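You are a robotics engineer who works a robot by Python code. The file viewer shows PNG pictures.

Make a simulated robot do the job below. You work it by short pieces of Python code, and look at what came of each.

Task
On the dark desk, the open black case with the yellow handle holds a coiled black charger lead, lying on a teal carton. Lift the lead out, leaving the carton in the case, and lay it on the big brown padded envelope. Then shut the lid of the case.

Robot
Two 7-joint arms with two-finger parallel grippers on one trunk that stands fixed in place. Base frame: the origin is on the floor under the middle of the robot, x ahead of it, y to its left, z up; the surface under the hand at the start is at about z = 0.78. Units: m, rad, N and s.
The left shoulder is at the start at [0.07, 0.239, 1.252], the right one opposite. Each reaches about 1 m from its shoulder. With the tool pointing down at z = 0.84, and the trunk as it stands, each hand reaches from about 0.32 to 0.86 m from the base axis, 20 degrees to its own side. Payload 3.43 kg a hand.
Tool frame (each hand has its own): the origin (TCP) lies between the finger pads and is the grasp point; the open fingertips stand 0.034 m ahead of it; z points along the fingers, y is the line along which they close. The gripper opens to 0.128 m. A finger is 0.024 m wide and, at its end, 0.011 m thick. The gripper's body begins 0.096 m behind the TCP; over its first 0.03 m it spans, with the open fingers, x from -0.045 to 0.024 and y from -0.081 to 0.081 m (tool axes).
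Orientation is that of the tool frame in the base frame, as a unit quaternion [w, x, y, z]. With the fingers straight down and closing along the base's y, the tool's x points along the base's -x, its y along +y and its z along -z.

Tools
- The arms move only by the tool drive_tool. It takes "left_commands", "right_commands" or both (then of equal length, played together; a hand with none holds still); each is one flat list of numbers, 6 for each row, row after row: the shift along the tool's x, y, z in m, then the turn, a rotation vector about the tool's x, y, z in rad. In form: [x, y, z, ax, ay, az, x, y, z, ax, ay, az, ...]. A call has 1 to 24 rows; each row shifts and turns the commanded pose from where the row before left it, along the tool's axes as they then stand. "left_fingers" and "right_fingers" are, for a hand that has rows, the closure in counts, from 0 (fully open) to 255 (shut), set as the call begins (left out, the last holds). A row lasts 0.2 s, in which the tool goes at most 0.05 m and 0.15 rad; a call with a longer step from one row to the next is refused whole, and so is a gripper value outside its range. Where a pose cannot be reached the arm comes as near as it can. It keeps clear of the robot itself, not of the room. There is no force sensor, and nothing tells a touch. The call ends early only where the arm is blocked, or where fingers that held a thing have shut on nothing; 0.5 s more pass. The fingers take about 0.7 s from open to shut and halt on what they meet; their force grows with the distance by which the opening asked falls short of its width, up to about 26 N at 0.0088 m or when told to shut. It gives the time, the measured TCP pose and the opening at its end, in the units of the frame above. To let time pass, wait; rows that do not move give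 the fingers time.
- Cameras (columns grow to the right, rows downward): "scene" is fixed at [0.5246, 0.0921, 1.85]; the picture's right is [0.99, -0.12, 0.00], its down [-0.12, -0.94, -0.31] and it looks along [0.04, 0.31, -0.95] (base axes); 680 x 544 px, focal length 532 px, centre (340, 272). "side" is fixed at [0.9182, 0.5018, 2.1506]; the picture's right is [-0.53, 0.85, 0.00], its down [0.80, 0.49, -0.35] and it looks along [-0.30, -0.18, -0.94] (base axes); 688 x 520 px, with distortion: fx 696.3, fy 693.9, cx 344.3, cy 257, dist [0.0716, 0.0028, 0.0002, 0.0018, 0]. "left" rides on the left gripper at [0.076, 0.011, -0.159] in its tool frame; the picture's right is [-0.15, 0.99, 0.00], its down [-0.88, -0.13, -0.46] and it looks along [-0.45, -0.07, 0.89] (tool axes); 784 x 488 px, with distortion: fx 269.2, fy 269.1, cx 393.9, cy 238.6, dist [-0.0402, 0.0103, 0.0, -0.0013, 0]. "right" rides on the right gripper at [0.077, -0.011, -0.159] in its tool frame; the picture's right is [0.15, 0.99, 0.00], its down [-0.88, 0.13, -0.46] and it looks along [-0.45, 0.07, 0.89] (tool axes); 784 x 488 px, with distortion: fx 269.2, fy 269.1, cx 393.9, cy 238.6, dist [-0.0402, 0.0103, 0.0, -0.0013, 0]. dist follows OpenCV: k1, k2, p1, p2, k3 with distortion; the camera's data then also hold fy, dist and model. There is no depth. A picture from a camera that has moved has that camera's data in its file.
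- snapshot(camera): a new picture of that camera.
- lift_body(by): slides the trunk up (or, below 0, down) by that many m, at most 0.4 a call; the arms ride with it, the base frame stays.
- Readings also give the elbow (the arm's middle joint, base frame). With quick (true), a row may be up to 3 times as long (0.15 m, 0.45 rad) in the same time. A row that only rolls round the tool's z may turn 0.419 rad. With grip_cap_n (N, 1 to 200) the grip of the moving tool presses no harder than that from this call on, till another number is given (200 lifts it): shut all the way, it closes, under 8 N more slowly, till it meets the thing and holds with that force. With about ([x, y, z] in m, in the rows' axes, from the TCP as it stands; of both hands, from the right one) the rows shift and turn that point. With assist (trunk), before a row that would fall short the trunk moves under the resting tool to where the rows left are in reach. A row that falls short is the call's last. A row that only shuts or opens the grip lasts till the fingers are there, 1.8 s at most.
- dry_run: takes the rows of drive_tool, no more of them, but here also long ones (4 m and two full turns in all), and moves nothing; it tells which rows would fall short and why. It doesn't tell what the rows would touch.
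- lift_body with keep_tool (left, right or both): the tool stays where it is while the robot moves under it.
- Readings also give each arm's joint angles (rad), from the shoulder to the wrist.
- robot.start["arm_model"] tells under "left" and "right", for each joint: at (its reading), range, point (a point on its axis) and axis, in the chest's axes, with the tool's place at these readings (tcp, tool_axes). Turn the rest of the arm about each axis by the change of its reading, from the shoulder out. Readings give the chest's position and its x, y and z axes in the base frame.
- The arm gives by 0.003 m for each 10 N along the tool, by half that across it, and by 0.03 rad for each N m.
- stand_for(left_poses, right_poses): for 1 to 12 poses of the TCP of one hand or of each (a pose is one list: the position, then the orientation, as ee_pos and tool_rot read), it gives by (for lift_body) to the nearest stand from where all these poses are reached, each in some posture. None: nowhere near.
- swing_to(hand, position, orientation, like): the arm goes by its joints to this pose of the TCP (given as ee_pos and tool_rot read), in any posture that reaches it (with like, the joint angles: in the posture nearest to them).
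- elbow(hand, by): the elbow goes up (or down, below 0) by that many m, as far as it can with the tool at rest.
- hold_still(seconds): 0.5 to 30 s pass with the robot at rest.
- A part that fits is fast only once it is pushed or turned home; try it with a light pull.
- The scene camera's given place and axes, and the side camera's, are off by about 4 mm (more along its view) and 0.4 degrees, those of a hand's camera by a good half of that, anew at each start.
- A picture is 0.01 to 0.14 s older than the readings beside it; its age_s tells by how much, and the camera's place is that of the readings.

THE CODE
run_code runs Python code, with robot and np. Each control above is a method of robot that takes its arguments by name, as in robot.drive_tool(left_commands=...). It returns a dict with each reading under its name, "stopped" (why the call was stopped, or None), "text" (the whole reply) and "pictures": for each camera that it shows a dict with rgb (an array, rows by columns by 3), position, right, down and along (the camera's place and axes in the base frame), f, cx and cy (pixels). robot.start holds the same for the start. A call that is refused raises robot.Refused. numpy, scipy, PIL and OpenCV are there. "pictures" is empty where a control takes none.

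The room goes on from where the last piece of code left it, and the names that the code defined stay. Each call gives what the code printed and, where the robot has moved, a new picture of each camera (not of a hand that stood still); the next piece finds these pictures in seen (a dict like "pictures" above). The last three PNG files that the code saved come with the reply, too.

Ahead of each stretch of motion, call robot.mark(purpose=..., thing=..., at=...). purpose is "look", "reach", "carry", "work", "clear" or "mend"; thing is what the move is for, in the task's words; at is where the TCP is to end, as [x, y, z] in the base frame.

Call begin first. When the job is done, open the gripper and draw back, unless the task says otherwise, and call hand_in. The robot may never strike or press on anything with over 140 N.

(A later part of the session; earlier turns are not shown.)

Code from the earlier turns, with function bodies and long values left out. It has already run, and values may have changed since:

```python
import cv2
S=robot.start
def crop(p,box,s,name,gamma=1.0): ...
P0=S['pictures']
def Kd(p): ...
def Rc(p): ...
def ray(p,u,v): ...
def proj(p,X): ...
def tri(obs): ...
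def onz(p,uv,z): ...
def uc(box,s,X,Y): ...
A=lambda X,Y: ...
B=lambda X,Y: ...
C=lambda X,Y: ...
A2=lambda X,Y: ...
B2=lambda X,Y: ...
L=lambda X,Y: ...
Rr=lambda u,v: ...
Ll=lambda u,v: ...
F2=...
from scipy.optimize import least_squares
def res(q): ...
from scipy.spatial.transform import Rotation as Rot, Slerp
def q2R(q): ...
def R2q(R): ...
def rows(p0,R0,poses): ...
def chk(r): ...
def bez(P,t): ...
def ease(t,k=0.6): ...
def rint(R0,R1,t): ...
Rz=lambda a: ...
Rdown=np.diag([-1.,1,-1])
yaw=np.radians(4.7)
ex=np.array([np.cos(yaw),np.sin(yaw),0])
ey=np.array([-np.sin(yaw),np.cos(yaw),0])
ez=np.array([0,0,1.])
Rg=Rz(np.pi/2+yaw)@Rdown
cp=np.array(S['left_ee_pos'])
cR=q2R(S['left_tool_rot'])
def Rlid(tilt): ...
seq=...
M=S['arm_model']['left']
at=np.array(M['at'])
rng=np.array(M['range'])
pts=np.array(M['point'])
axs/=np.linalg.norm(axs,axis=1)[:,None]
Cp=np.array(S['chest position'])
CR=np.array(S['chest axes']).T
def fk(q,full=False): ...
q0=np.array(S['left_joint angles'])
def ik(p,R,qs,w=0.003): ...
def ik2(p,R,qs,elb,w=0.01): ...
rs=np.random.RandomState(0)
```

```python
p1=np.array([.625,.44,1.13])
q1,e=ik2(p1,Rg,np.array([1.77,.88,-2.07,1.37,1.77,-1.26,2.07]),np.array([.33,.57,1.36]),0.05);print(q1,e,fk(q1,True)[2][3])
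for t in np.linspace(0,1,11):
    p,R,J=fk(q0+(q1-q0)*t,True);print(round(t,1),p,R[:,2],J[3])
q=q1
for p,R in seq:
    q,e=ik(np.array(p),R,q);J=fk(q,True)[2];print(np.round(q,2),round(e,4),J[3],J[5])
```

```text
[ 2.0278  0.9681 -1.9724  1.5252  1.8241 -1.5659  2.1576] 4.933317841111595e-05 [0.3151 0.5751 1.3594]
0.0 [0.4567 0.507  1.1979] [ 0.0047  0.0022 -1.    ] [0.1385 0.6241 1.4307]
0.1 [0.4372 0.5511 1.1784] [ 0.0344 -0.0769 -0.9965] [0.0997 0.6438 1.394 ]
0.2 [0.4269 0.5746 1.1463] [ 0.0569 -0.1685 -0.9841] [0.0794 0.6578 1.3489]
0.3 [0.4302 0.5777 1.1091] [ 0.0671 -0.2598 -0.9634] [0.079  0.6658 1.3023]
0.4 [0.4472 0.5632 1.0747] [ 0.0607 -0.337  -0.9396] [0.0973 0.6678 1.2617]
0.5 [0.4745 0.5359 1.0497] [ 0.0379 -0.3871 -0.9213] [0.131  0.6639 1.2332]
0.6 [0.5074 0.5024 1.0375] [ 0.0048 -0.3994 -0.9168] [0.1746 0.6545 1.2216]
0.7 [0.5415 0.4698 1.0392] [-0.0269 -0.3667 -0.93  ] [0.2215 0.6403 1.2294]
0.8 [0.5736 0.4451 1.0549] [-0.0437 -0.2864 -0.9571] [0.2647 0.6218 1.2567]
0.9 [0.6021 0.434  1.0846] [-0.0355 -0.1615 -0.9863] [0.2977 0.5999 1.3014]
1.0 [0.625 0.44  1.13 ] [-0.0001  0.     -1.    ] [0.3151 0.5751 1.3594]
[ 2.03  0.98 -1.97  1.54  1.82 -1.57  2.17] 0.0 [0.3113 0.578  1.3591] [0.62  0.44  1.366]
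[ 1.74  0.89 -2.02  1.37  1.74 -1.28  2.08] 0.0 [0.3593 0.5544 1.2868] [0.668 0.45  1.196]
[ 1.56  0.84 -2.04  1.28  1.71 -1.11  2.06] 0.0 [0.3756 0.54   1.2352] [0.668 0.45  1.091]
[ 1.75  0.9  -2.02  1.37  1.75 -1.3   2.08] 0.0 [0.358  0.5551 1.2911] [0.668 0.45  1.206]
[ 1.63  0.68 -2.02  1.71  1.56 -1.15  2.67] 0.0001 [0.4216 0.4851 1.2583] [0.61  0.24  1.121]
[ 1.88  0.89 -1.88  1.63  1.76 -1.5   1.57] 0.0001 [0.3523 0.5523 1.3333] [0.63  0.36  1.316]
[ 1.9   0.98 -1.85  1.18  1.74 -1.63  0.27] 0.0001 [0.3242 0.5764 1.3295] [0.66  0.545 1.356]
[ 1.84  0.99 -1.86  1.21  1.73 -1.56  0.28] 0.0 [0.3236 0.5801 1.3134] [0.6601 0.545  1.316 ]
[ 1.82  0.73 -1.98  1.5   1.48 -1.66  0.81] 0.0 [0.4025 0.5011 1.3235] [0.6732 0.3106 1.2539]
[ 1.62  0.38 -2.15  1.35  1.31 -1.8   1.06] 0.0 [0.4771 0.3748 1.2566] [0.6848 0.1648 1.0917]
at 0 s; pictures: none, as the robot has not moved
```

```python
def hand_pts(op=0.128):
    P=[]
    for s in (-1,1):
        for z in np.linspace(-.096,.034,14):
            th=.011 if z>0.004 else .017
            for x in (-.012,0,.012):
                for y in (op/2,op/2+th): P.append([x,s*y,z])
    for y in np.linspace(-.081,.081,9):
        for x in (-.03,.024):
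            for z in (-.096,-.15): P.append([x,y,z])
    for y in (-.02,.02):
        P+= [[-.047,y,-.1],[-.047,y,-.15]]
    for x in (.06,.105):
        for y in (-.01,.035):
            for z in (-.15,-.2): P.append([x,y,z])
    return np.array(P)
def boxd(W,c,h):
    l=(W-c)@np.array([ex,ey,ez]).T
    return np.linalg.norm(np.maximum(np.abs(l)-h,0),axis=1).min()
H=hand_pts()
for pe in ([.62,.43,1.13],[.62,.43,1.10],[.62,.43,1.07],[.60,.42,1.10],[.60,.42,1.07]):
  for elb in ([.33,.57,1.36],[.33,.52,1.42],[.34,.48,1.46]):
    qq,e=ik2(np.array(pe),Rg,q1,np.array(elb),0.05)
    T=[fk(q0+(qq-q0)*t) for t in np.linspace(0,1,21)]
    print(pe,np.round(qq,2),'sink',round(pe[2]-min(p[2] for p,R in T),3),'ymax',round(max(p[1] for p,R in T),3),'lid clr',round(min(boxd(H@R.T+p,np.array([.659,.541,.98]),np.array([.076,.02,.08])) for p,R in T),3))
```

```text
[0.62, 0.43, 1.13] [ 2.03  0.97 -1.96  1.56  1.82 -1.57  2.19] sink 0.091 ymax 0.576 lid clr 0.026
[0.62, 0.43, 1.13] [ 2.3   0.84 -2.45  1.56  2.05 -1.32  2.1 ] sink 0.117 ymax 0.561 lid clr 0.029
[0.62, 0.43, 1.13] [ 2.35  0.8  -2.55  1.56  2.11 -1.26  2.06] sink 0.123 ymax 0.557 lid clr 0.032
[0.62, 0.43, 1.1] [ 2.04  0.96 -2.07  1.58  1.83 -1.47  2.19] sink 0.08 ymax 0.574 lid clr 0.026
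[0.62, 0.43, 1.1] [ 2.29  0.82 -2.52  1.58  2.06 -1.23  2.09] sink 0.105 ymax 0.558 lid clr 0.029
[0.62, 0.43, 1.1] [ 2.3   0.81 -2.55  1.58  2.08 -1.22  2.08] sink 0.106 ymax 0.557 lid clr 0.032
[0.62, 0.43, 1.07] [ 2.05  0.95 -2.16  1.59  1.84 -1.38  2.19] sink 0.07 ymax 0.571 lid clr 0.018
[0.62, 0.43, 1.07] [ 2.25  0.82 -2.55  1.59  2.05 -1.17  2.1 ] sink 0.092 ymax 0.558 lid clr 0.032
[0.62, 0.43, 1.07] [ 2.25  0.82 -2.55  1.59  2.05 -1.17  2.1 ] sink 0.092 ymax 0.558 lid clr 0.032
[0.6, 0.42, 1.1] [ 2.06  0.99 -2.07  1.67  1.83 -1.47  2.25] sink 0.073 ymax 0.569 lid clr 0.039
[0.6, 0.42, 1.1] [ 2.33  0.84 -2.54  1.67  2.04 -1.22  2.15] sink 0.097 ymax 0.554 lid clr 0.042
[0.6, 0.42, 1.1] [ 2.33  0.84 -2.55  1.67  2.05 -1.21  2.15] sink 0.097 ymax 0.554 lid clr 0.043
[0.6, 0.42, 1.07] [ 2.08  0.98 -2.17  1.68  1.83 -1.38  2.25] sink 0.064 ymax 0.567 lid clr 0.032
[0.6, 0.42, 1.07] [ 2.28  0.85 -2.55  1.68  2.01 -1.16  2.17] sink 0.083 ymax 0.555 lid clr 0.043
[0.6, 0.42, 1.07] [ 2.28  0.85 -2.55  1.68  2.01 -1.16  2.17] sink 0.083 ymax 0.555 lid clr 0.043
at 0 s; pictures: none, as the robot has not moved
```

```python
for pe in ([.60,.42,1.13],[.60,.42,1.10],[.58,.42,1.13],[.58,.42,1.10],[.56,.43,1.13]):
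  for elb in ([.28,.6,1.3],[.28,.6,1.25],[.28,.6,1.2]):
    qq,e=ik2(np.array(pe),Rg,q1,np.array(elb),0.05)
    T=[fk(q0+(qq-q0)*t) for t in np.linspace(0,1,21)]
    print(pe,np.round(qq,2),'sink',round(pe[2]-min(p[2] for p,R in T),3),'tilt',round(max(np.degrees(np.arccos(-R[2,2].clip(-1,1))) for p,R in T)),'lid clr',round(min(boxd(H@R.T+p,np.array([.659,.541,.98]),np.array([.076,.02,.08])) for p,R in T),3))
```

```text
[0.6, 0.42, 1.13] [ 1.79  1.03 -1.59  1.65  1.7  -1.73  2.28] sink 0.07 tilt 18 lid clr 0.023
[0.6, 0.42, 1.13] [ 1.58  1.01 -1.27  1.65  1.6  -1.87  2.29] sink 0.061 tilt 15 lid clr 0.015
[0.6, 0.42, 1.13] [ 1.43  0.97 -1.04  1.65  1.52 -1.99  2.29] sink 0.057 tilt 13 lid clr 0.005
[0.6, 0.42, 1.1] [ 1.79  1.04 -1.67  1.67  1.69 -1.65  2.28] sink 0.058 tilt 18 lid clr 0.022
[0.6, 0.42, 1.1] [ 1.57  1.03 -1.34  1.67  1.59 -1.8   2.29] sink 0.049 tilt 15 lid clr 0.011
[0.6, 0.42, 1.1] [ 1.38  0.99 -1.05  1.67  1.49 -1.93  2.29] sink 0.044 tilt 12 lid clr 0.003
[0.58, 0.42, 1.13] [ 1.79  1.07 -1.58  1.72  1.71 -1.74  2.32] sink 0.063 tilt 17 lid clr 0.032
[0.58, 0.42, 1.13] [ 1.56  1.05 -1.24  1.72  1.61 -1.89  2.33] sink 0.055 tilt 14 lid clr 0.023
[0.58, 0.42, 1.13] [ 1.41  1.01 -1.03  1.72  1.55 -1.99  2.33] sink 0.052 tilt 12 lid clr 0.019
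[0.58, 0.42, 1.1] [ 1.8   1.08 -1.67  1.74  1.7  -1.66  2.32] sink 0.052 tilt 17 lid clr 0.03
[0.58, 0.42, 1.1] [ 1.55  1.07 -1.31  1.74  1.6  -1.81  2.33] sink 0.043 tilt 14 lid clr 0.019
[0.58, 0.42, 1.1] [ 1.34  1.02 -1.01  1.74  1.51 -1.95  2.33] sink 0.038 tilt 11 lid clr 0.015
[0.56, 0.43, 1.13] [ 1.79  1.12 -1.56  1.77  1.71 -1.75  2.32] sink 0.056 tilt 16 lid clr 0.038
[0.56, 0.43, 1.13] [ 1.52  1.09 -1.19  1.77  1.62 -1.9   2.34] sink 0.048 tilt 13 lid clr 0.029
[0.56, 0.43, 1.13] [ 1.4   1.06 -1.01  1.77  1.57 -1.99  2.34] sink 0.045 tilt 11 lid clr 0.025
at 0 s; pictures: none, as the robot has not moved
```

```python
pe=np.array([.57,.415,1.11])
qq,e=ik2(pe,Rg,q1,np.array([.28,.6,1.28]),0.05)
T=[fk(q0+(qq-q0)*t) for t in np.linspace(0,1,41)]
clr=min(boxd(H@R.T+p,np.array([.659,.541,.98]),np.array([.076,.02,.08])) for p,R in T)
print(qq,'sink',pe[2]-min(p[2] for p,R in T),clr)
assert clr>0.025
robot.mark(purpose='reach',thing='coiled black charger lead',at=[0.669,0.450,0.856])
try:
    r=robot.swing_to(hand='left',position=[float(x) for x in pe],orientation=[float(x) for x in R2q(Rg)],like=[float(x) for x in qq])
    print(r['text'])
except robot.Refused as ex_: print('refused',ex_)
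```

```text
[ 1.6945  1.0857 -1.4875  1.7737  1.6673 -1.7473  2.3518] sink 0.0491315791822875 0.03317327151382435
time_s: 6.5
left_ee_pos: [0.5703, 0.4138, 1.1097]
left_tool_rot: [0.002, 0.735, -0.678, -0.001]
left_grip_width: 0.1279
left_joint angles: [1.67, 1.089, -1.44, 1.791, 1.667, -1.773, 2.367]
left_elbow: [0.294, 0.6042, 1.2764]
right_ee_pos: [0.6049, 0.0268, 1.2693]
right_tool_rot: [-0.001, 0.001, 1.0, -0.001]
right_grip_width: 0.1279
right_joint angles: [1.852, 0.129, -1.283, 1.325, -1.365, 1.943, -1.866]
right_elbow: [0.478, -0.262, 1.3796]
trunk travel left (down, up): [-0.732, 0.208]
chest position: [0.0053, 0.0028, 1.2514]
chest axes: [[1.0, 0.0, -0.0043], [0.0, 1.0, -0.0017], [0.0043, 0.0017, 1.0]]
at 6 s; pictures: scene, left, side
```

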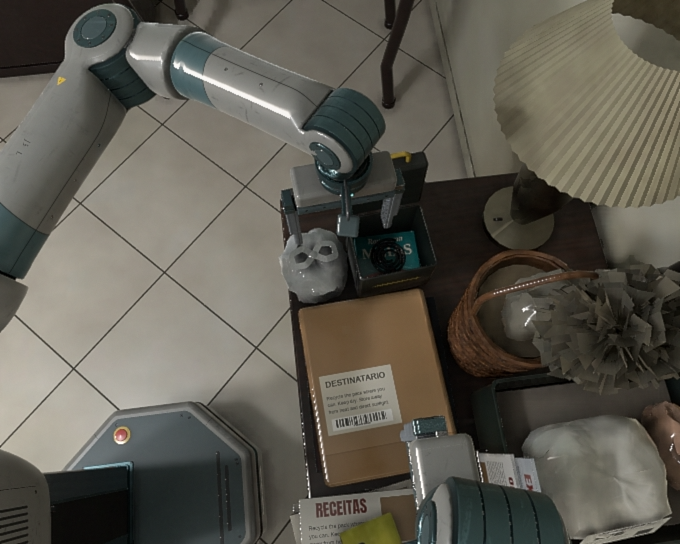

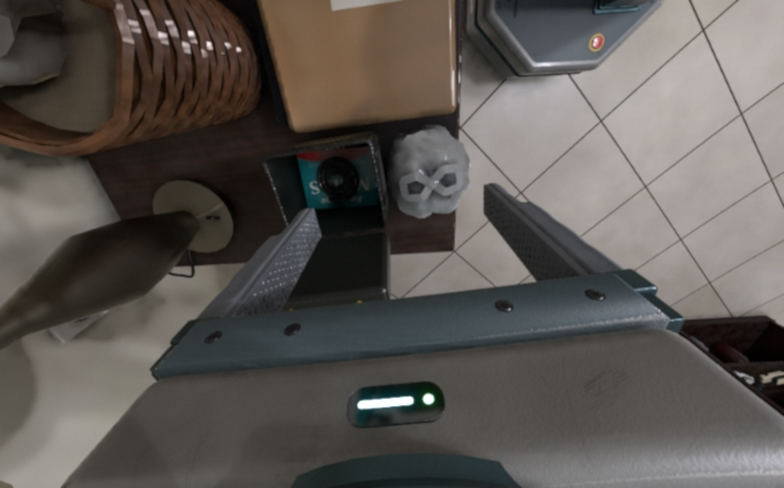

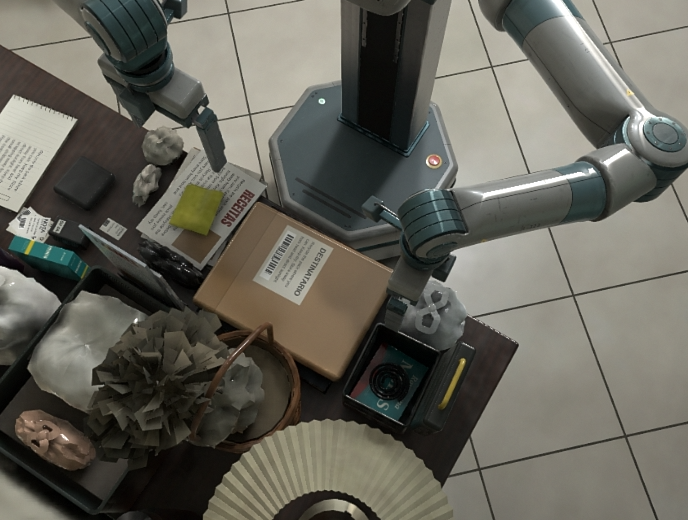

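```python
P1=dict(seen); st1=r
cp=np.array(r['left_ee_pos']);cR=q2R(r['left_tool_rot'])
def go(poses,**kw):
    global cp,cR,r
    rr=rows(cp,cR,poses);chk(rr)
    r=robot.drive_tool(left_commands=rr,**kw)
    cp,cR=np.array(poses[-1][0],float),poses[-1][1]
    print('stopped',r['stopped'],'pos',r['left_ee_pos'],'err',np.array(r['left_ee_pos'])-cp,'rot err',Rot.from_matrix(q2R(r['left_tool_rot'])@cR.T).as_rotvec(),'grip',r['left_grip_width'],r['left_joint angles'],r['left_elbow'])
    return r
p2=np.array([.669,.450,.955])
N=9
path=[(bez([cp,[.65,.43,1.09],[.669,.45,1.04],p2],ease(t)),rint(cR,Rg,t)) for t in np.arange(1,N+1)/N]
print(min(boxd(H@R.T+p,np.array([.659,.541,.98]),np.array([.076,.02,.08])) for p,R in path))
print(robot.dry_run(left_commands=rows(cp,cR,path+[(np.array(p),R) for p,R in seq[2:]]))['text'])
go(path,left_fingers=72);
```

```text
0.024513387286741708
every row is in reach
9 rows, max step 0.0269 0.001
stopped None pos [0.6701, 0.4532, 0.9548] err [ 0.0011  0.0032 -0.0002] rot err [-0.0028 -0.0001 -0.0014] grip 0.0918 [1.438, 0.939, -1.506, 1.388, 1.499, -1.511, 2.1] [0.3469, 0.5671, 1.2169]
at 9 s; pictures: scene, left, side
```

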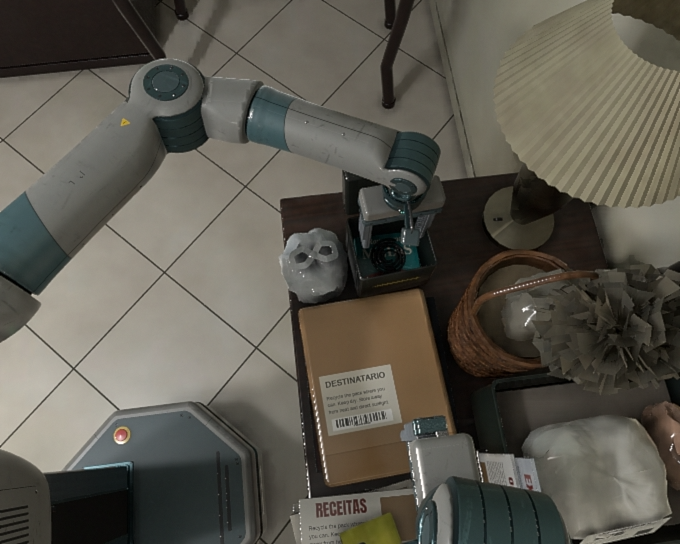

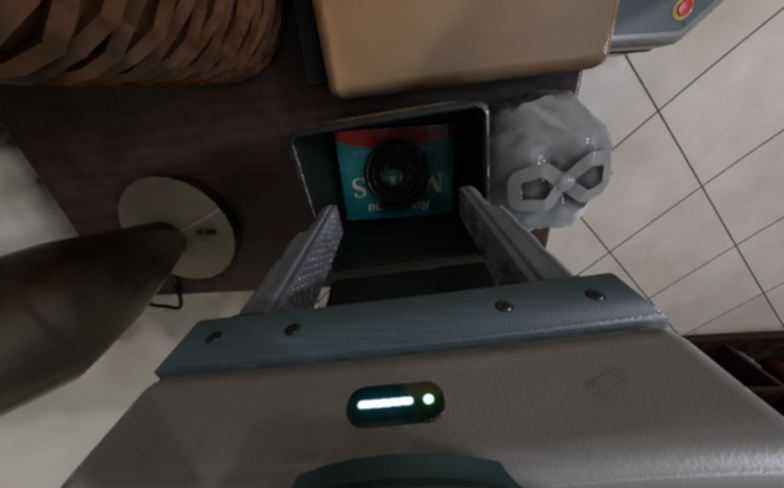

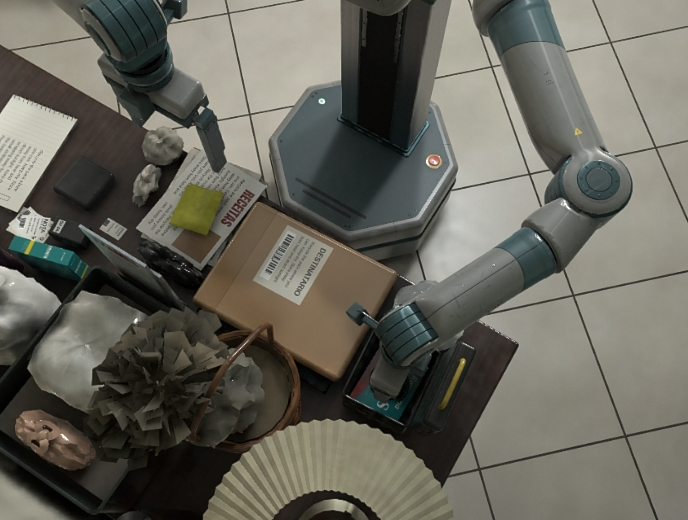

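```python
P2=dict(seen); st2=r
def avg(cam,n=6):
    ims=[]
    for i in range(n):
        s=robot.snapshot(camera=cam); p=s['pictures'][cam]; ims.append(p['rgb'].astype(float))
    p=dict(p);p['rgb']=np.mean(ims,0); return p,s
P2['left'],s=avg('left');print(s['text'],P2['left']['position'],seen['left']['position'])
crop(P2['left'],(280,90,510,300),5,'a.png',0.55)
crop(P1['left'],(255,120,405,250),7,'b.png',0.55)
crop(P2['left'],(315,115,485,235),7,'c.png',0.55)
```

```text
taken [0.6655 0.3742 1.1156] [0.6655 0.3742 1.1156]
at 9 s; pictures: a.png, b.png, c.png
```

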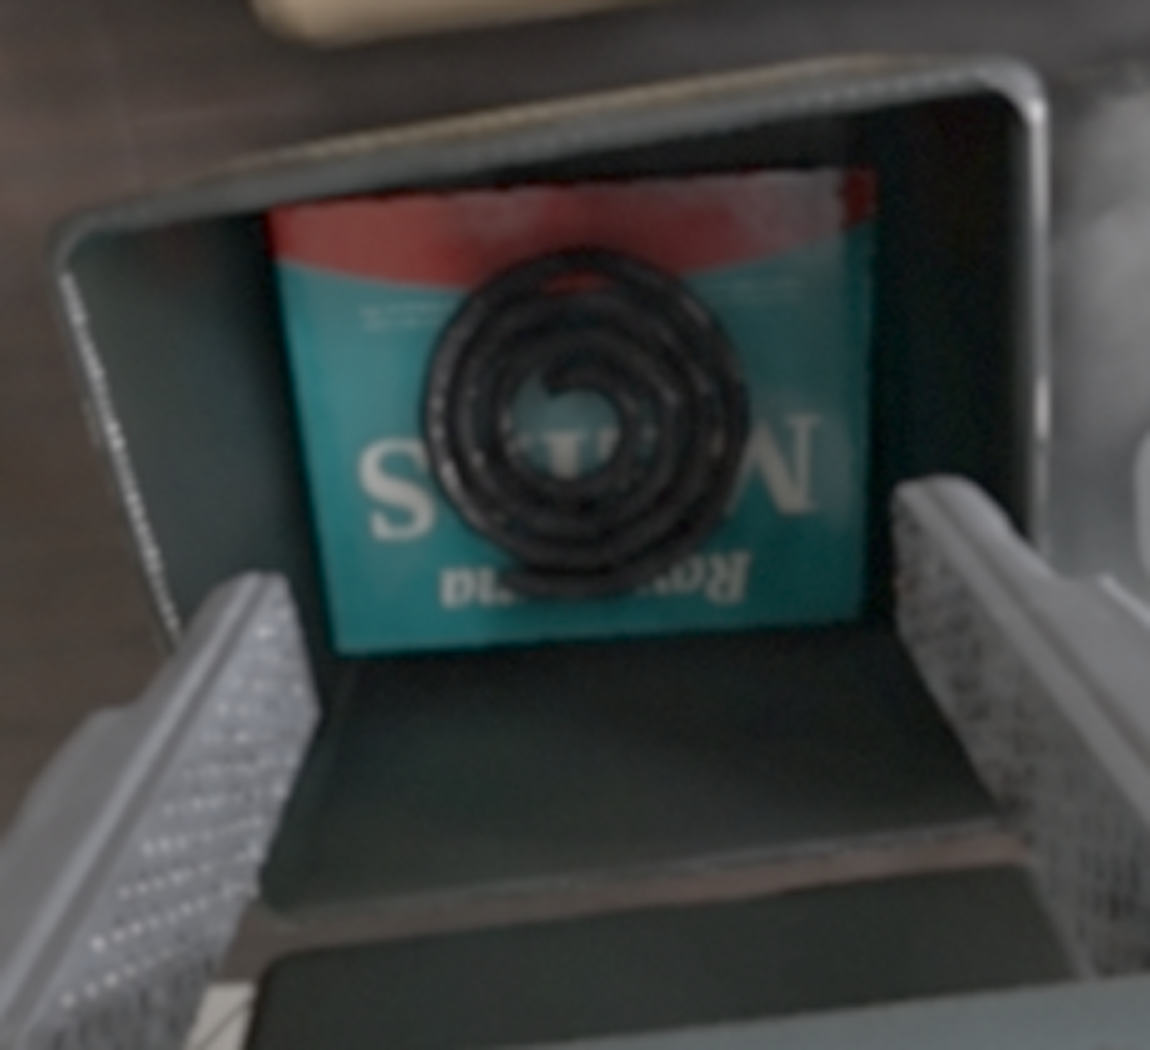

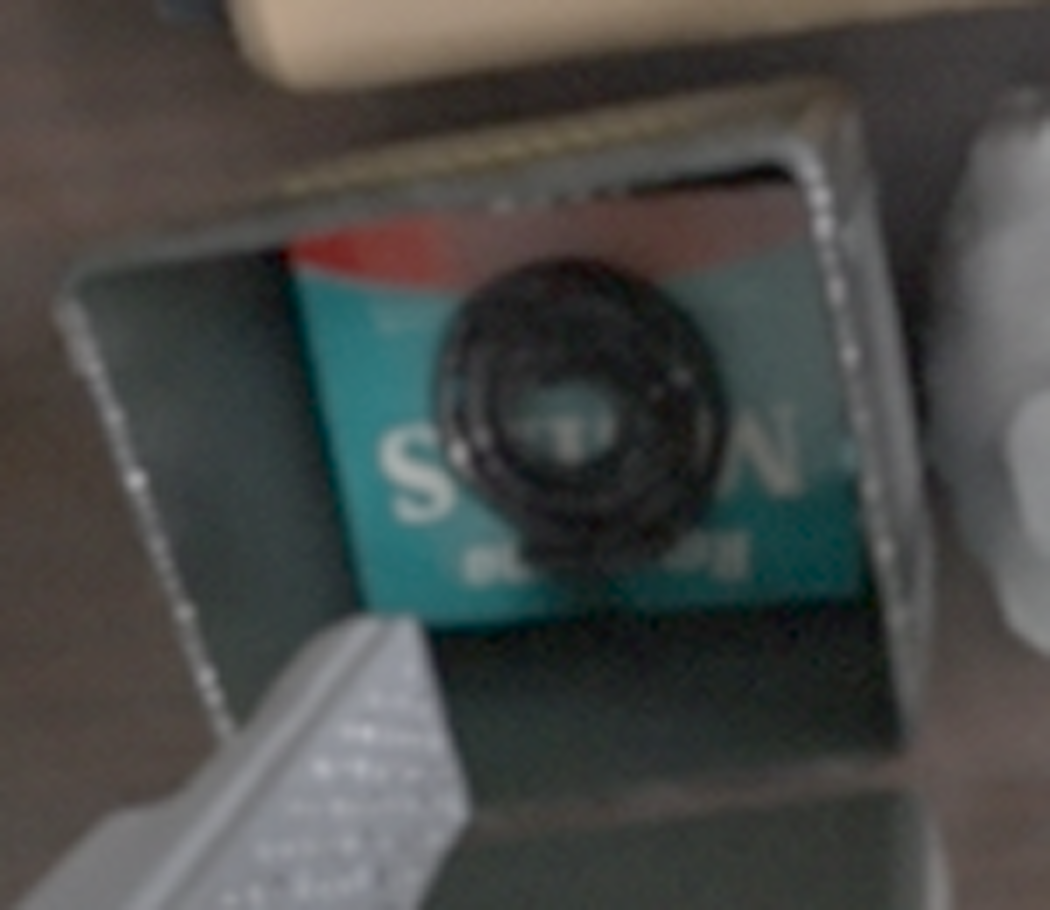

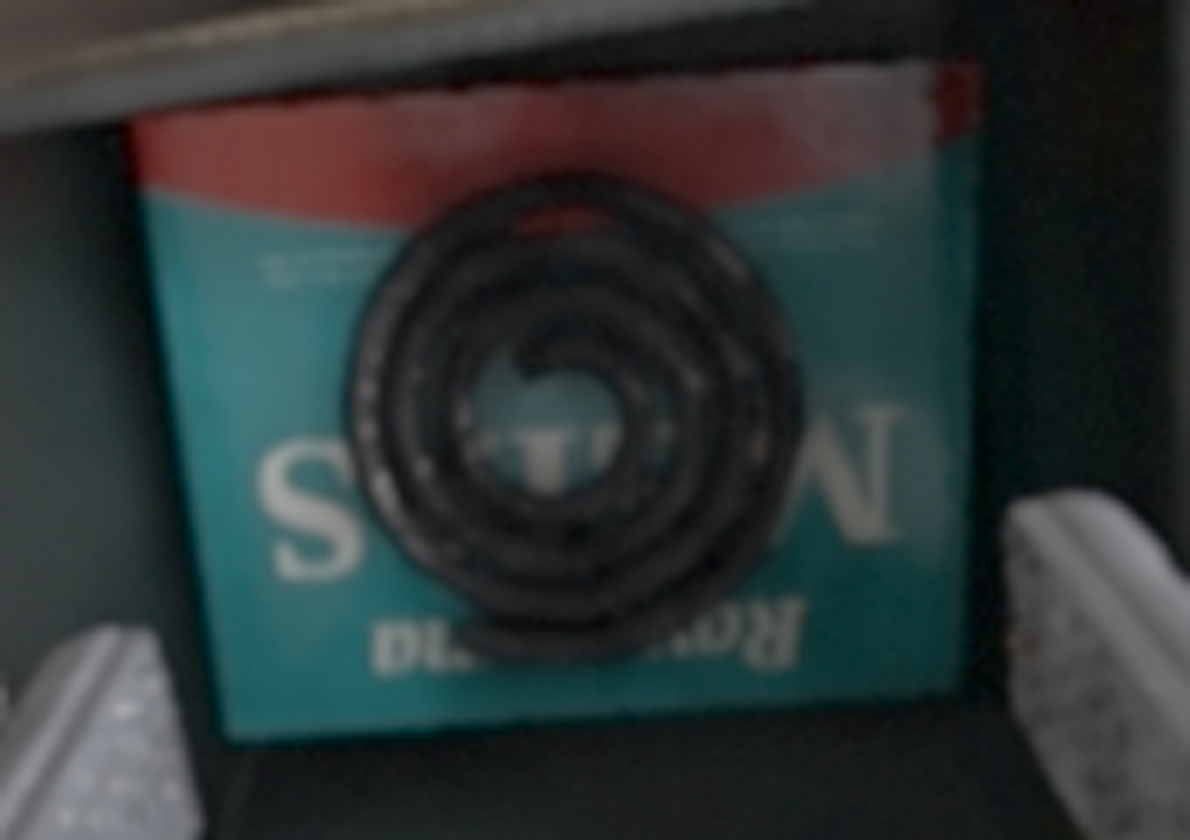

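```python
D=lambda X,Y:(P2['left'],uc((280,90),5,X,Y))
E=lambda X,Y:(P1['left'],uc((255,120),7,X,Y))
D7=lambda X,Y:(P2['left'],uc((315,115),7,X,Y))
B14=lambda X,Y:(P0['side'],uc((355,350),14,X,Y))
L1=lambda u,v:(P1['left'],np.array([u,v],float))
L2=lambda u,v:(P2['left'],np.array([u,v],float))
for PP in (P0,P1,P2):
    for k in PP: PP[k]['name']=k
O={
'S':[A(525,652),B14(390,768),C(220,370),L(497,497),E(413,473),D7(310,510)],
'a':[A(483,590),B14(588,800),L(567,458),E(480,568),D7(392,647)],
'Mfoot':[B14(800,215),E(790,410),D7(885,412),A(268,710)],
'R':[A(303,610),E(735,555),D7(780,632),B14(835,400)],
'carton fl':[A(562,542),B(410,725),C(280,415),L(625,525),D7(226,742)],
'carton nl':[A(205,592),B(595,408),E(860,592),D7(962,690)],
'carton nr':[B(320,250),D7(982,60)],
'coil tip':[B14(392,455),D7(522,360)],
'coil end':[B14(612,708),D7(458,640),A(452,605)],
'rim nr':[A(243,833),B(293,143),C(270,163),L(152,355),E(805,155),D(1022,88)],
'rim fr':[A(697,742),B(80,560),C(157,492),L(303,765),E(68,285),D(68,235)],
'rim fl':[A(603,393),B(458,758),C(420,503),D(262,910)],
'label TL':F2['label TL'],'label TR':F2['label TR']+[L1(331,10.5)],'label BL':F2['label BL'],'label BR':F2['label BR'],
'desk corner':F2['desk corner']+[L1(455,250.5)],
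'switch':[A2(595,98),L1(212.5,217.5),L2(205.5,231.5)],
'estop':[(P0['scene'],np.array([121.5,435])),(P0['side'],np.array([433.5,161])),L1(596,42),L2(682.5,7.5)],
}
for k,o in O.items():
    print(k,*tri(o))
    ol=[x for x in o if x[0]['name']=='left']
    if len(ol)>1: print('     left only',*tri(ol))
Rt=q2R(st2['left_tool_rot']);pt=np.array(st2['left_ee_pos'])
for s_ in (-1,1):
    for x in (.012,-.012):
        uv=proj(P2['left'],pt+Rt@np.array([x,s_*.0459,.034]))[0];print(s_,x,(uv-[280,90]+.5)*5-.5)
```

```text
S [0.7105 0.4612 0.8188] [array([-0. ,  1.9]), array([ 1.5, -0.1]), array([-1.3,  0.8]), array([-1.3,  0.2]), array([0.7, 2.3]), array([0.2, 2.4])]
     left only [0.7137 0.4614 0.8099] [array([-1. , -0.7]), array([0.3, 1. ]), array([-1.5,  0.5])]
a [0.7007 0.4864 0.815 ] [array([0.2, 2.3]), array([1.4, 0.5]), array([-1.2,  0. ]), array([-0.1,  1.4]), array([-0.3,  1.9])]
     left only [0.7022 0.487  0.8093] [array([-0.9, -0.7]), array([-0.1,  0.7]), array([-1.1,  0.7])]
Mfoot [0.6173 0.4595 0.7976] [array([-4.9, -0.5]), array([1.5, 3.3]), array([-2.4,  5. ]), array([-2.1,  1.7])]
     left only [0.6173 0.4492 0.8153] [array([0. , 0.1]), array([ 0. , -0.1])]
R [0.6361 0.4857 0.8193] [array([-0.3,  2.1]), array([-0.7,  1.3]), array([-0.9,  1.4]), array([ 0.5, -0.6])]
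     left only [0.6348 0.4842 0.818 ] [array([0. , 0.2]), array([ 0. , -0.2])]
carton fl [0.7265 0.5009 0.8225] [array([-1.5,  1.1]), array([0.2, 2.4]), array([-0.5,  0.5]), array([-1.7,  0.8]), array([2.6, 3.4])]
     left only [0.7334 0.5039 0.8074] [array([-0.4, -0.4]), array([-0.7,  0.9])]
carton nl [0.6044 0.4986 0.8169] [array([0.1, 1.5]), array([-0.2, -0.3]), array([0.2, 1.3]), array([-0.5,  1.1])]
     left only [0.6044 0.4955 0.8199] [array([-0. ,  0.3]), array([ 0.1, -0.4])]
carton nr [0.6038 0.3977 0.811 ] [array([ 0.4, -0.5]), array([-1.2, -0.1])]
coil tip [0.6748 0.4377 0.8136] [array([ 0.1, -0. ]), array([-0.1, -0.1])]
coil end [0.6889 0.4815 0.8239] [array([ 0.9, -0.4]), array([-0.5,  1. ]), array([0.5, 1. ])]
rim nr [0.6    0.3834 0.9023] [array([0.7, 1.5]), array([ 1.9, -0. ]), array([-1.2,  1.3]), array([-2.5, -0.4]), array([-0.1,  2.7]), array([0.7, 3.2])]
     left only [0.601  0.3829 0.8986] [array([-2.2, -0.9]), array([-0.6,  1.9]), array([-2.1,  2.4])]
rim fr [0.7435 0.3956 0.9035] [array([-0.3,  1.4]), array([2.2, 0.4]), array([-1.1,  0.3]), array([-2.5, -0.1]), array([-0.2,  1.8]), array([-1.2,  4.9])]
     left only [0.7477 0.3955 0.8946] [array([-1.6, -1.3]), array([-0.4,  0.6]), array([-2.5,  3.7])]
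rim fl [0.7335 0.5172 0.904 ] [array([-0.9,  1.6]), array([ 1.6, -0.5]), array([-1.8,  1.3]), array([0.1, 3.4])]
label TL [0.5013 0.2228 0.847 ] [array([-0. ,  0.2]), array([1.8, 0.8]), array([-0.8,  0.6]), array([-1.4,  0.1])]
label TR [0.6353 0.2287 0.8551] [array([-0.6, -0.1]), array([ 1.3, -0.9]), array([-1.4,  1.3]), array([-0.4,  0.5])]
label BL [0.5063 0.1156 0.8447] [array([0.2, 0.5]), array([2.2, 0.9]), array([-1. ,  0.9]), array([-1.7, -0.1])]
label BR [0.6406 0.122  0.8506] [array([0.3, 0.3]), array([ 1.6, -0.4]), array([-0.9,  0.8])]
desk corner [0.4568 0.6276 0.7778] [array([-0.7,  1.5]), array([1.1, 0.4]), array([0. , 0.8]), array([-1.9, -0.7]), array([-1. ,  1.9])]
     left only [0.4562 0.6296 0.772 ] [array([-1.5, -1.4]), array([-1.3,  1.4])]
switch [0.9136 0.5051 0.8121] [array([0.1, 2. ]), array([0.2, 1.5]), array([0. , 1.2])]
     left only [0.8995 0.4962 0.8291] [array([0.2, 0.1]), array([-0.3, -0.1])]
estop [-0.0849  0.2006  0.2662] [array([1.1, 1.5]), array([-0.1,  0.2]), array([0.4, 0.8]), array([0.6, 1.1])]
     left only [-0.0847  0.198   0.2635] [array([-0., -0.]), array([-0. ,  0.1])]
-1 0.012 [267.879  595.5704]
-1 -0.012 [304.3186 733.1021]
1 0.012 [865.3938 512.127 ]
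1 -0.012 [872.6411 657.5504]
at 9 s; pictures: none, as the robot has not moved
```

```python
O['Mfoot']=[E(790,410),D7(885,412)]
def adj(p,c):
    q=dict(p);Rm=Rc(p)
    q['position']=np.array(p['position'])+Rm.T@c[:3]
    R2=cv2.Rodrigues(np.array(c[3:6],float))[0]@Rm
    q['right'],q['down'],q['along']=R2
    return q
cams=['scene','side','right','left']
def toolpt(st,v,h='left'): return np.array(st[h+'_ee_pos'])+q2R(st[h+'_tool_rot'])@np.array(v)
known=[(D(287,575),toolpt(st2,[.012,-.0459,.034])),(D(320,714),toolpt(st2,[-.012,-.0459,.034])),(D(892,486),toolpt(st2,[.012,.0459,.034])),(D(897,632),toolpt(st2,[-.012,.0459,.034])),
 (E(420,615),toolpt(st1,[.012,-.064,.034])),(E(472,812),toolpt(st1,[-.012,-.064,.034])),(L1(483.5,184.5),toolpt(st1,[.012,.064,.034]))]
def BA(O,known):
    names=list(O);X0=np.array([tri(O[k])[0] for k in names])
    sig={'scene':[.004,.004,.008,.007,.007,.007],'side':[.004,.004,.008,.007,.007,.007],'right':[.0025,.0025,.004,.004,.004,.004],'left':[.0025,.0025,.004,.004,.004,.004]}
    def f(x):
        c={n:x[6*i:6*i+6] for i,n in enumerate(cams)};X=x[24:].reshape(-1,3);res=[];cache={}
        def ad(p):
            if id(p) not in cache: cache[id(p)]=adj(p,c[p['name']])
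            return cache[id(p)]
        for k,Xi in zip(names,X):
            for p,uv in O[k]: res+=list((proj(ad(p),Xi)[0]-uv)/.5)
        for (p,uv),Xi in known: res+=list((proj(ad(p),Xi)[0]-uv)/.8)
        for n in cams: res+=list(c[n]/sig[n])
        return np.array(res)
    s=least_squares(f,np.r_[np.zeros(24),X0.ravel()],loss='soft_l1',x_scale=.003,max_nfev=40)
    cov=np.sqrt(np.diag(np.linalg.inv(s.jac.T@s.jac)))
    c={n:s.x[6*i:6*i+6] for i,n in enumerate(cams)}
    X=dict(zip(names,s.x[24:].reshape(-1,3)))
    for n in cams: print(n,c[n])
    for i,k in enumerate(names): print(k,X[k],'sd',cov[24+3*i+2].round(4),max(np.abs(proj(adj(p,c[p['name']]),X[k])[0]-uv).max() for p,uv in O[k]).round(1))
    print([np.round(proj(adj(p,c[p['name']]),Xi)[0]-uv,1) for (p,uv),Xi in known])
    return c,X
cal,X=BA(O,known)
fx=lambda o:(adj(o[0],cal[o[0]['name']]),o[1])
for n,o in dict(l=D7(345,405),r=D7(806,410),t=D7(570,170),b=D7(575,665)).items(): print(n,onz(*fx(o),.82))
for o in (D(80,260),D(178,610),D(1020,130),D(1028,500)): 
    w=onz(*fx(o),X['rim nr'][2]);print('inner rim',w,(w-np.array(st2['left_ee_pos']))@ex)
```

```text
scene [ 0.0014  0.0005  0.0073  0.0018 -0.0018  0.0012]
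side [ 0.004   0.0021  0.0057  0.0013  0.0018 -0.0015]
right [-0.0028  0.0029  0.0022  0.0006  0.0009 -0.0036]
left [-0.0034  0.0023  0.0015  0.0019  0.0002 -0.0004]
S [0.714  0.4611 0.8193] sd 0.0021 0.5
a [0.7033 0.4861 0.8176] sd 0.0022 0.5
Mfoot [0.621  0.4523 0.8154] sd 0.0039 0.0
R [0.6389 0.4875 0.8175] sd 0.0028 0.5
carton fl [0.7316 0.5004 0.8207] sd 0.0029 3.2
carton nl [0.6076 0.5004 0.8161] sd 0.0028 0.7
carton nr [0.6073 0.4006 0.815 ] sd 0.0096 0.4
coil tip [0.6781 0.4399 0.8179] sd 0.0039 0.2
coil end [0.6918 0.4831 0.8225] sd 0.0033 1.0
rim nr [0.6037 0.384  0.9005] sd 0.0017 1.0
rim fr [0.746  0.3953 0.9033] sd 0.0019 0.9
rim fl [0.7371 0.5174 0.9027] sd 0.0018 0.6
label TL [0.5048 0.2221 0.8473] sd 0.0021 0.3
label TR [0.639  0.2298 0.8491] sd 0.0027 1.0
label BL [0.5096 0.1155 0.8455] sd 0.0023 0.3
label BR [0.6438 0.1222 0.8452] sd 0.0033 0.3
desk corner [0.4614 0.6269 0.7769] sd 0.0027 1.4
switch [0.9132 0.5045 0.8164] sd 0.0037 0.4
estop [-0.0811  0.2027  0.2631] sd 0.0056 0.2
[array([0.2, 0.4]), array([0.8, 0.5]), array([-0.2,  1.3]), array([-0. ,  1.6]), array([-0.5, -0.5]), array([ 0.4, -0.8]), array([-0.4, -1.6])]
l [0.7063 0.4446 0.82  ]
r [0.6342 0.45   0.82  ]
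t [0.6689 0.4119 0.82  ]
b [0.673  0.4904 0.82  ]
inner rim [0.7454 0.399  0.9005] 0.07062196925856733
inner rim [0.7416 0.4566 0.9005] 0.07151937139284978
inner rim [0.6037 0.3899 0.9005] -0.0713469291098403
inner rim [0.5979 0.4465 0.9005] -0.07247612605042515
at 9 s; pictures: none, as the robot has not moved
```

```python
def sync():
    global cp,cR
    cp=np.array(r['left_ee_pos']);cR=q2R(r['left_tool_rot'])
sync()
p3=np.array([.6703,.4485,.8535])
robot.mark(purpose='reach',thing='coiled black charger lead',at=[float(x) for x in p3])
ts=[.12,.32,.54,.73,.87,.95,.985,1]
path=[(cp+(p3-cp)*t,rint(cR,Rg,t)) for t in ts]
go(path);st3=r
P3={};P3['left'],s=avg('left');P3['left']['name']='left'
crop(P3['left'],(280,110,520,300),5,'a.png',0.55)
```

```text
8 rows, max step 0.0223 0.001
stopped None pos [0.67, 0.4472, 0.8546] err [-0.0003 -0.0013  0.0011] rot err [ 0.0001 -0.0028 -0.0014] grip 0.0918 [1.299, 0.894, -1.543, 1.314, 1.447, -1.344, 2.086] [0.3531, 0.5525, 1.1727]
at 11 s; pictures: scene, left, side, a.png
```

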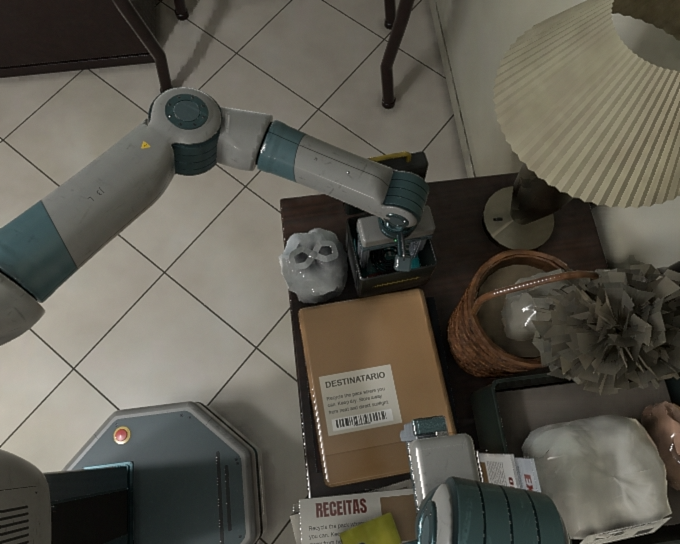

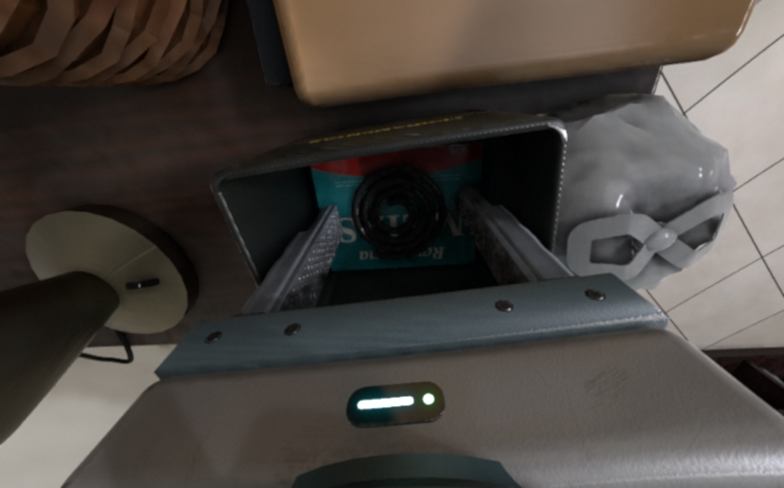

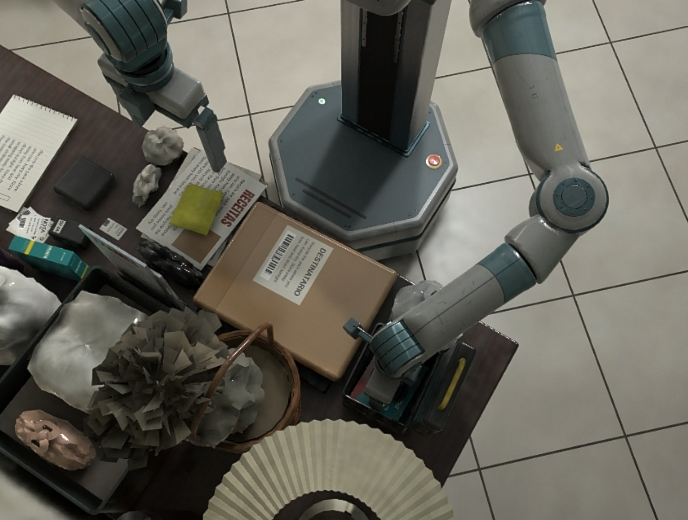

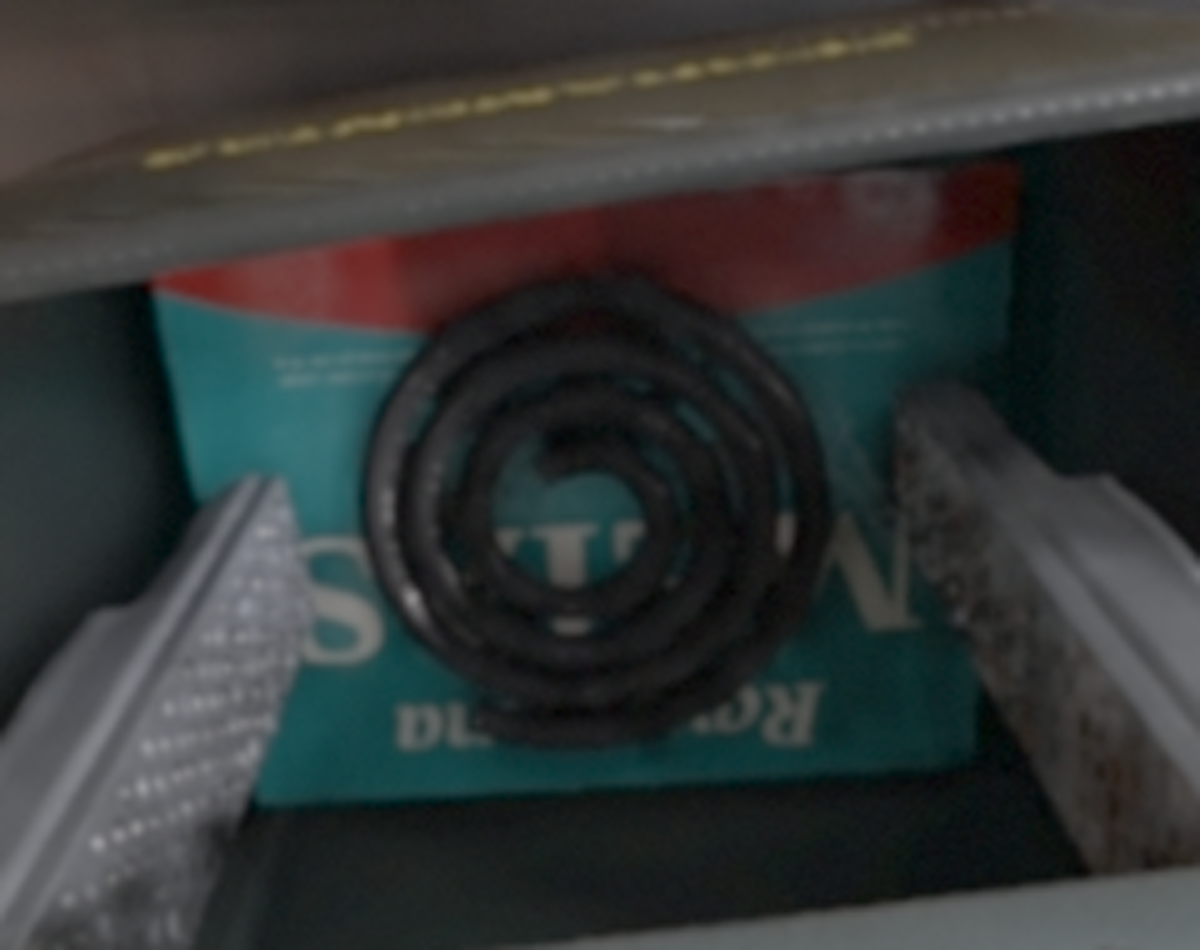

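```python
Gq=lambda X,Y:(P3['left'],uc((280,110),5,X,Y))
L3=lambda u,v:(P3['left'],np.array([u,v],float))
O['a'].append(Gq(417,728));O['R'].append(Gq(797,714));O['carton nl'].append(Gq(976,760));O['carton fl']=[D7(226,742),Gq(258,808),L(625,525)]
O['coil tip'].append(Gq(545,462));O['coil end'].append(Gq(478,720))
O['Mfoot2']=[D7(872,537),Gq(893,625),E(783,490)]
O['I top']=[D7(548,433),Gq(568,528)]
O['txt l']=[D7(262,263),Gq(275,362)]
O['txt r']=[D7(872,218),Gq(905,323)]
O['red l']=[D7(140,185),Gq(153,290),E(292,262)]
O['red r']=[D7(980,128),Gq(1015,232)]
O['switch'].append(L3(143,284.5))
O['rim nr'].append(L3(561,126));O['rim fr'].append(L3(216,180))
cal,X=BA(O,known)
for n,o in dict(l=Gq(362,515),r=Gq(832,505),t=Gq(595,272),b=Gq(595,750)).items(): print(n,onz(*fx(o),.82))
for n,o in dict(l=D7(345,405),r=D7(806,410),t=D7(570,170),b=D7(575,665)).items(): print(n,onz(*fx(o),.82))
```

```text
scene [ 0.0027  0.001   0.0079  0.0003 -0.0002 -0.004 ]
side [ 0.      0.0054  0.0089 -0.0014 -0.0022 -0.0033]
right [-0.0026  0.0018  0.002  -0.0006  0.0005 -0.0088]
left [-0.0049  0.002   0.0008  0.0042 -0.0037 -0.0066]
S [0.7135 0.4609 0.8208] sd 0.0018 0.6
a [0.7024 0.4859 0.8192] sd 0.0016 0.9
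Mfoot [0.6204 0.4533 0.8133] sd 0.0039 0.0
R [0.6384 0.4874 0.8198] sd 0.002 0.7
carton fl [0.7329 0.5016 0.817 ] sd 0.002 1.0
carton nl [0.6071 0.5003 0.8179] sd 0.002 0.6
carton nr [0.6069 0.401  0.8156] sd 0.008 0.2
coil tip [0.677  0.4401 0.8197] sd 0.0027 1.0
coil end [0.6912 0.4829 0.8231] sd 0.002 0.7
rim nr [0.6032 0.3842 0.9024] sd 0.0013 1.5
rim fr [0.7459 0.3957 0.9025] sd 0.0015 1.4
rim fl [0.7372 0.5166 0.9042] sd 0.0019 0.8
label TL [0.5038 0.2236 0.8477] sd 0.0019 0.2
label TR [0.6376 0.2303 0.8498] sd 0.0026 0.9
label BL [0.5081 0.1171 0.8452] sd 0.0022 0.4
label BR [0.6421 0.1232 0.8453] sd 0.0032 0.3
desk corner [0.4622 0.6273 0.78  ] sd 0.0029 1.9
switch [0.9141 0.5054 0.8136] sd 0.0026 1.0
estop [-0.0811  0.2076  0.2726] sd 0.0058 0.5
Mfoot2 [0.6233 0.4708 0.8222] sd 0.0025 0.4
I top [0.6742 0.4517 0.8188] sd 0.0046 0.6
txt l [0.7169 0.4236 0.8128] sd 0.0066 0.5
txt r [0.6247 0.4206 0.8278] sd 0.0054 0.3
red l [0.7328 0.4105 0.8153] sd 0.0097 1.1
red r [0.6084 0.4099 0.8231] sd 0.0051 0.1
[array([1.1, 0.6]), array([1.7, 0.6]), array([0.1, 0.9]), array([0.4, 1. ]), array([ 0.4, -0.2]), array([ 1.3, -0.6]), array([-0.2, -2.1])]
l [0.7056 0.4468 0.82  ]
r [0.6329 0.4503 0.82  ]
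t [0.6673 0.4122 0.82  ]
b [0.6722 0.492  0.82  ]
l [0.7063 0.4446 0.82  ]
r [0.634  0.4505 0.82  ]
t [0.6687 0.412  0.82  ]
b [0.6731 0.4907 0.82  ]
at 11 s; pictures: none, as the robot has not moved
```

```python
go([(cp,cR)],left_fingers=255,grip_cap_n=12)
p,s=avg('left',3);crop(p,(280,110,520,300),5,'a.png',0.55);Pg=p
```

```text
1 rows, max step 0.0 0.0
stopped None pos [0.6699, 0.4477, 0.8541] err [-0.0004 -0.0008  0.0006] rot err [ 0.0029 -0.0027 -0.0014] grip 0.0625 [1.297, 0.894, -1.543, 1.316, 1.443, -1.344, 2.087] [0.3531, 0.5525, 1.1727]
at 13 s; pictures: scene, left, side, a.png
```

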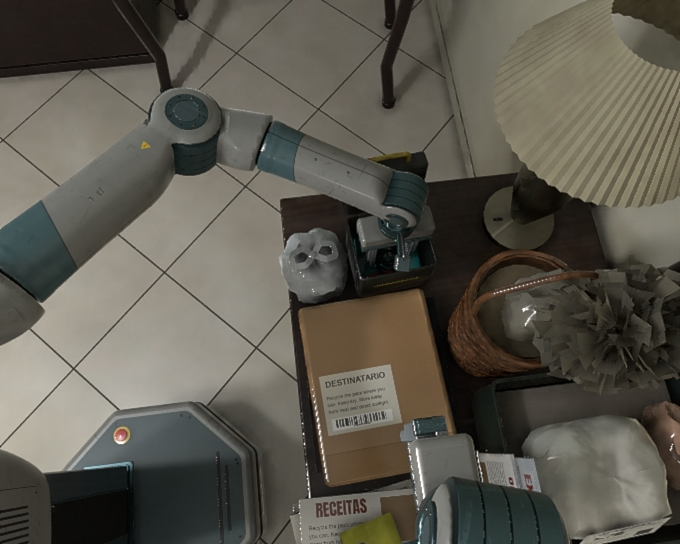

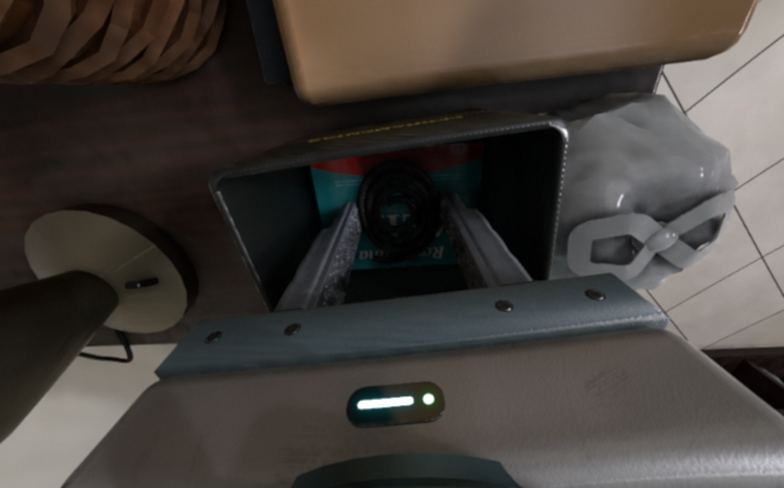

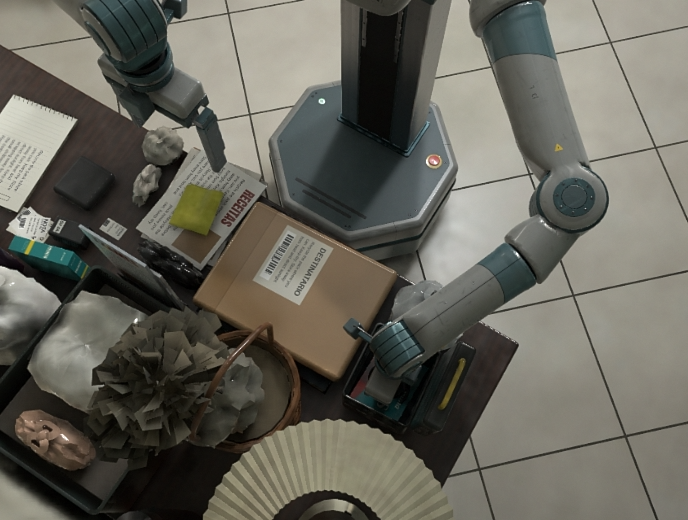

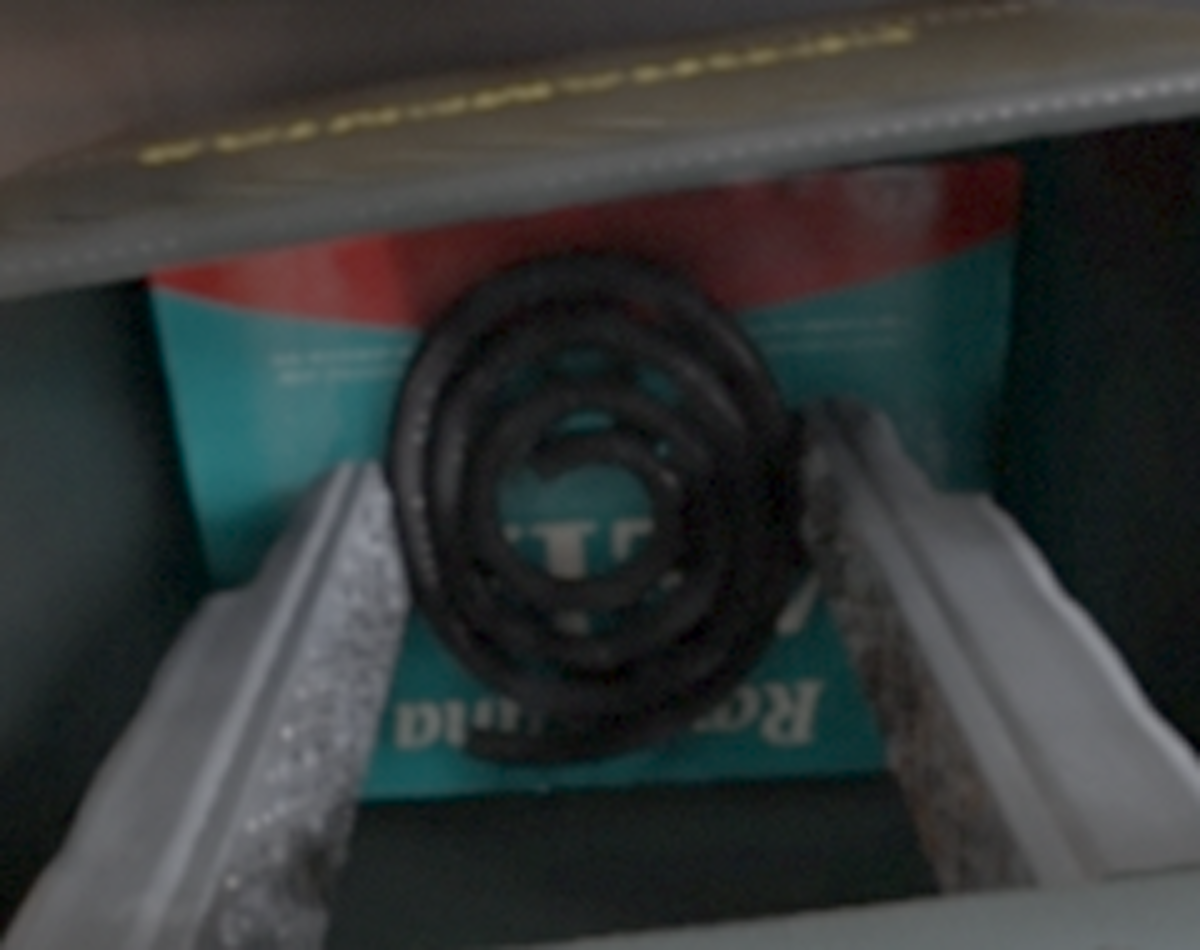

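```python
place=np.array([.61,.245,.884])
robot.mark(purpose='carry',thing='coiled black charger lead',at=[float(x) for x in place])
p4=np.array([.670,.446,.975])
N=8
path=[(cp+(p4-cp)*ease(t,.9),Rg) for t in np.arange(1,N+1)/N]
go(path);st4=r
p,s=avg('left',3);crop(p,(280,110,520,300),5,'a.png',0.55)
p,s=avg('scene',3);crop(p,(320,140,460,310),6,'b.png',0.55)
```

```text
8 rows, max step 0.0216 0.0
stopped None pos [0.6689, 0.4455, 0.9755] err [-0.0011 -0.0005  0.0005] rot err [ 0.0015 -0.0014 -0.0014] grip 0.0625 [1.468, 0.937, -1.499, 1.408, 1.508, -1.548, 2.122] [0.3505, 0.5625, 1.2263]
at 15 s; pictures: scene, left, side, a.png, b.png
```

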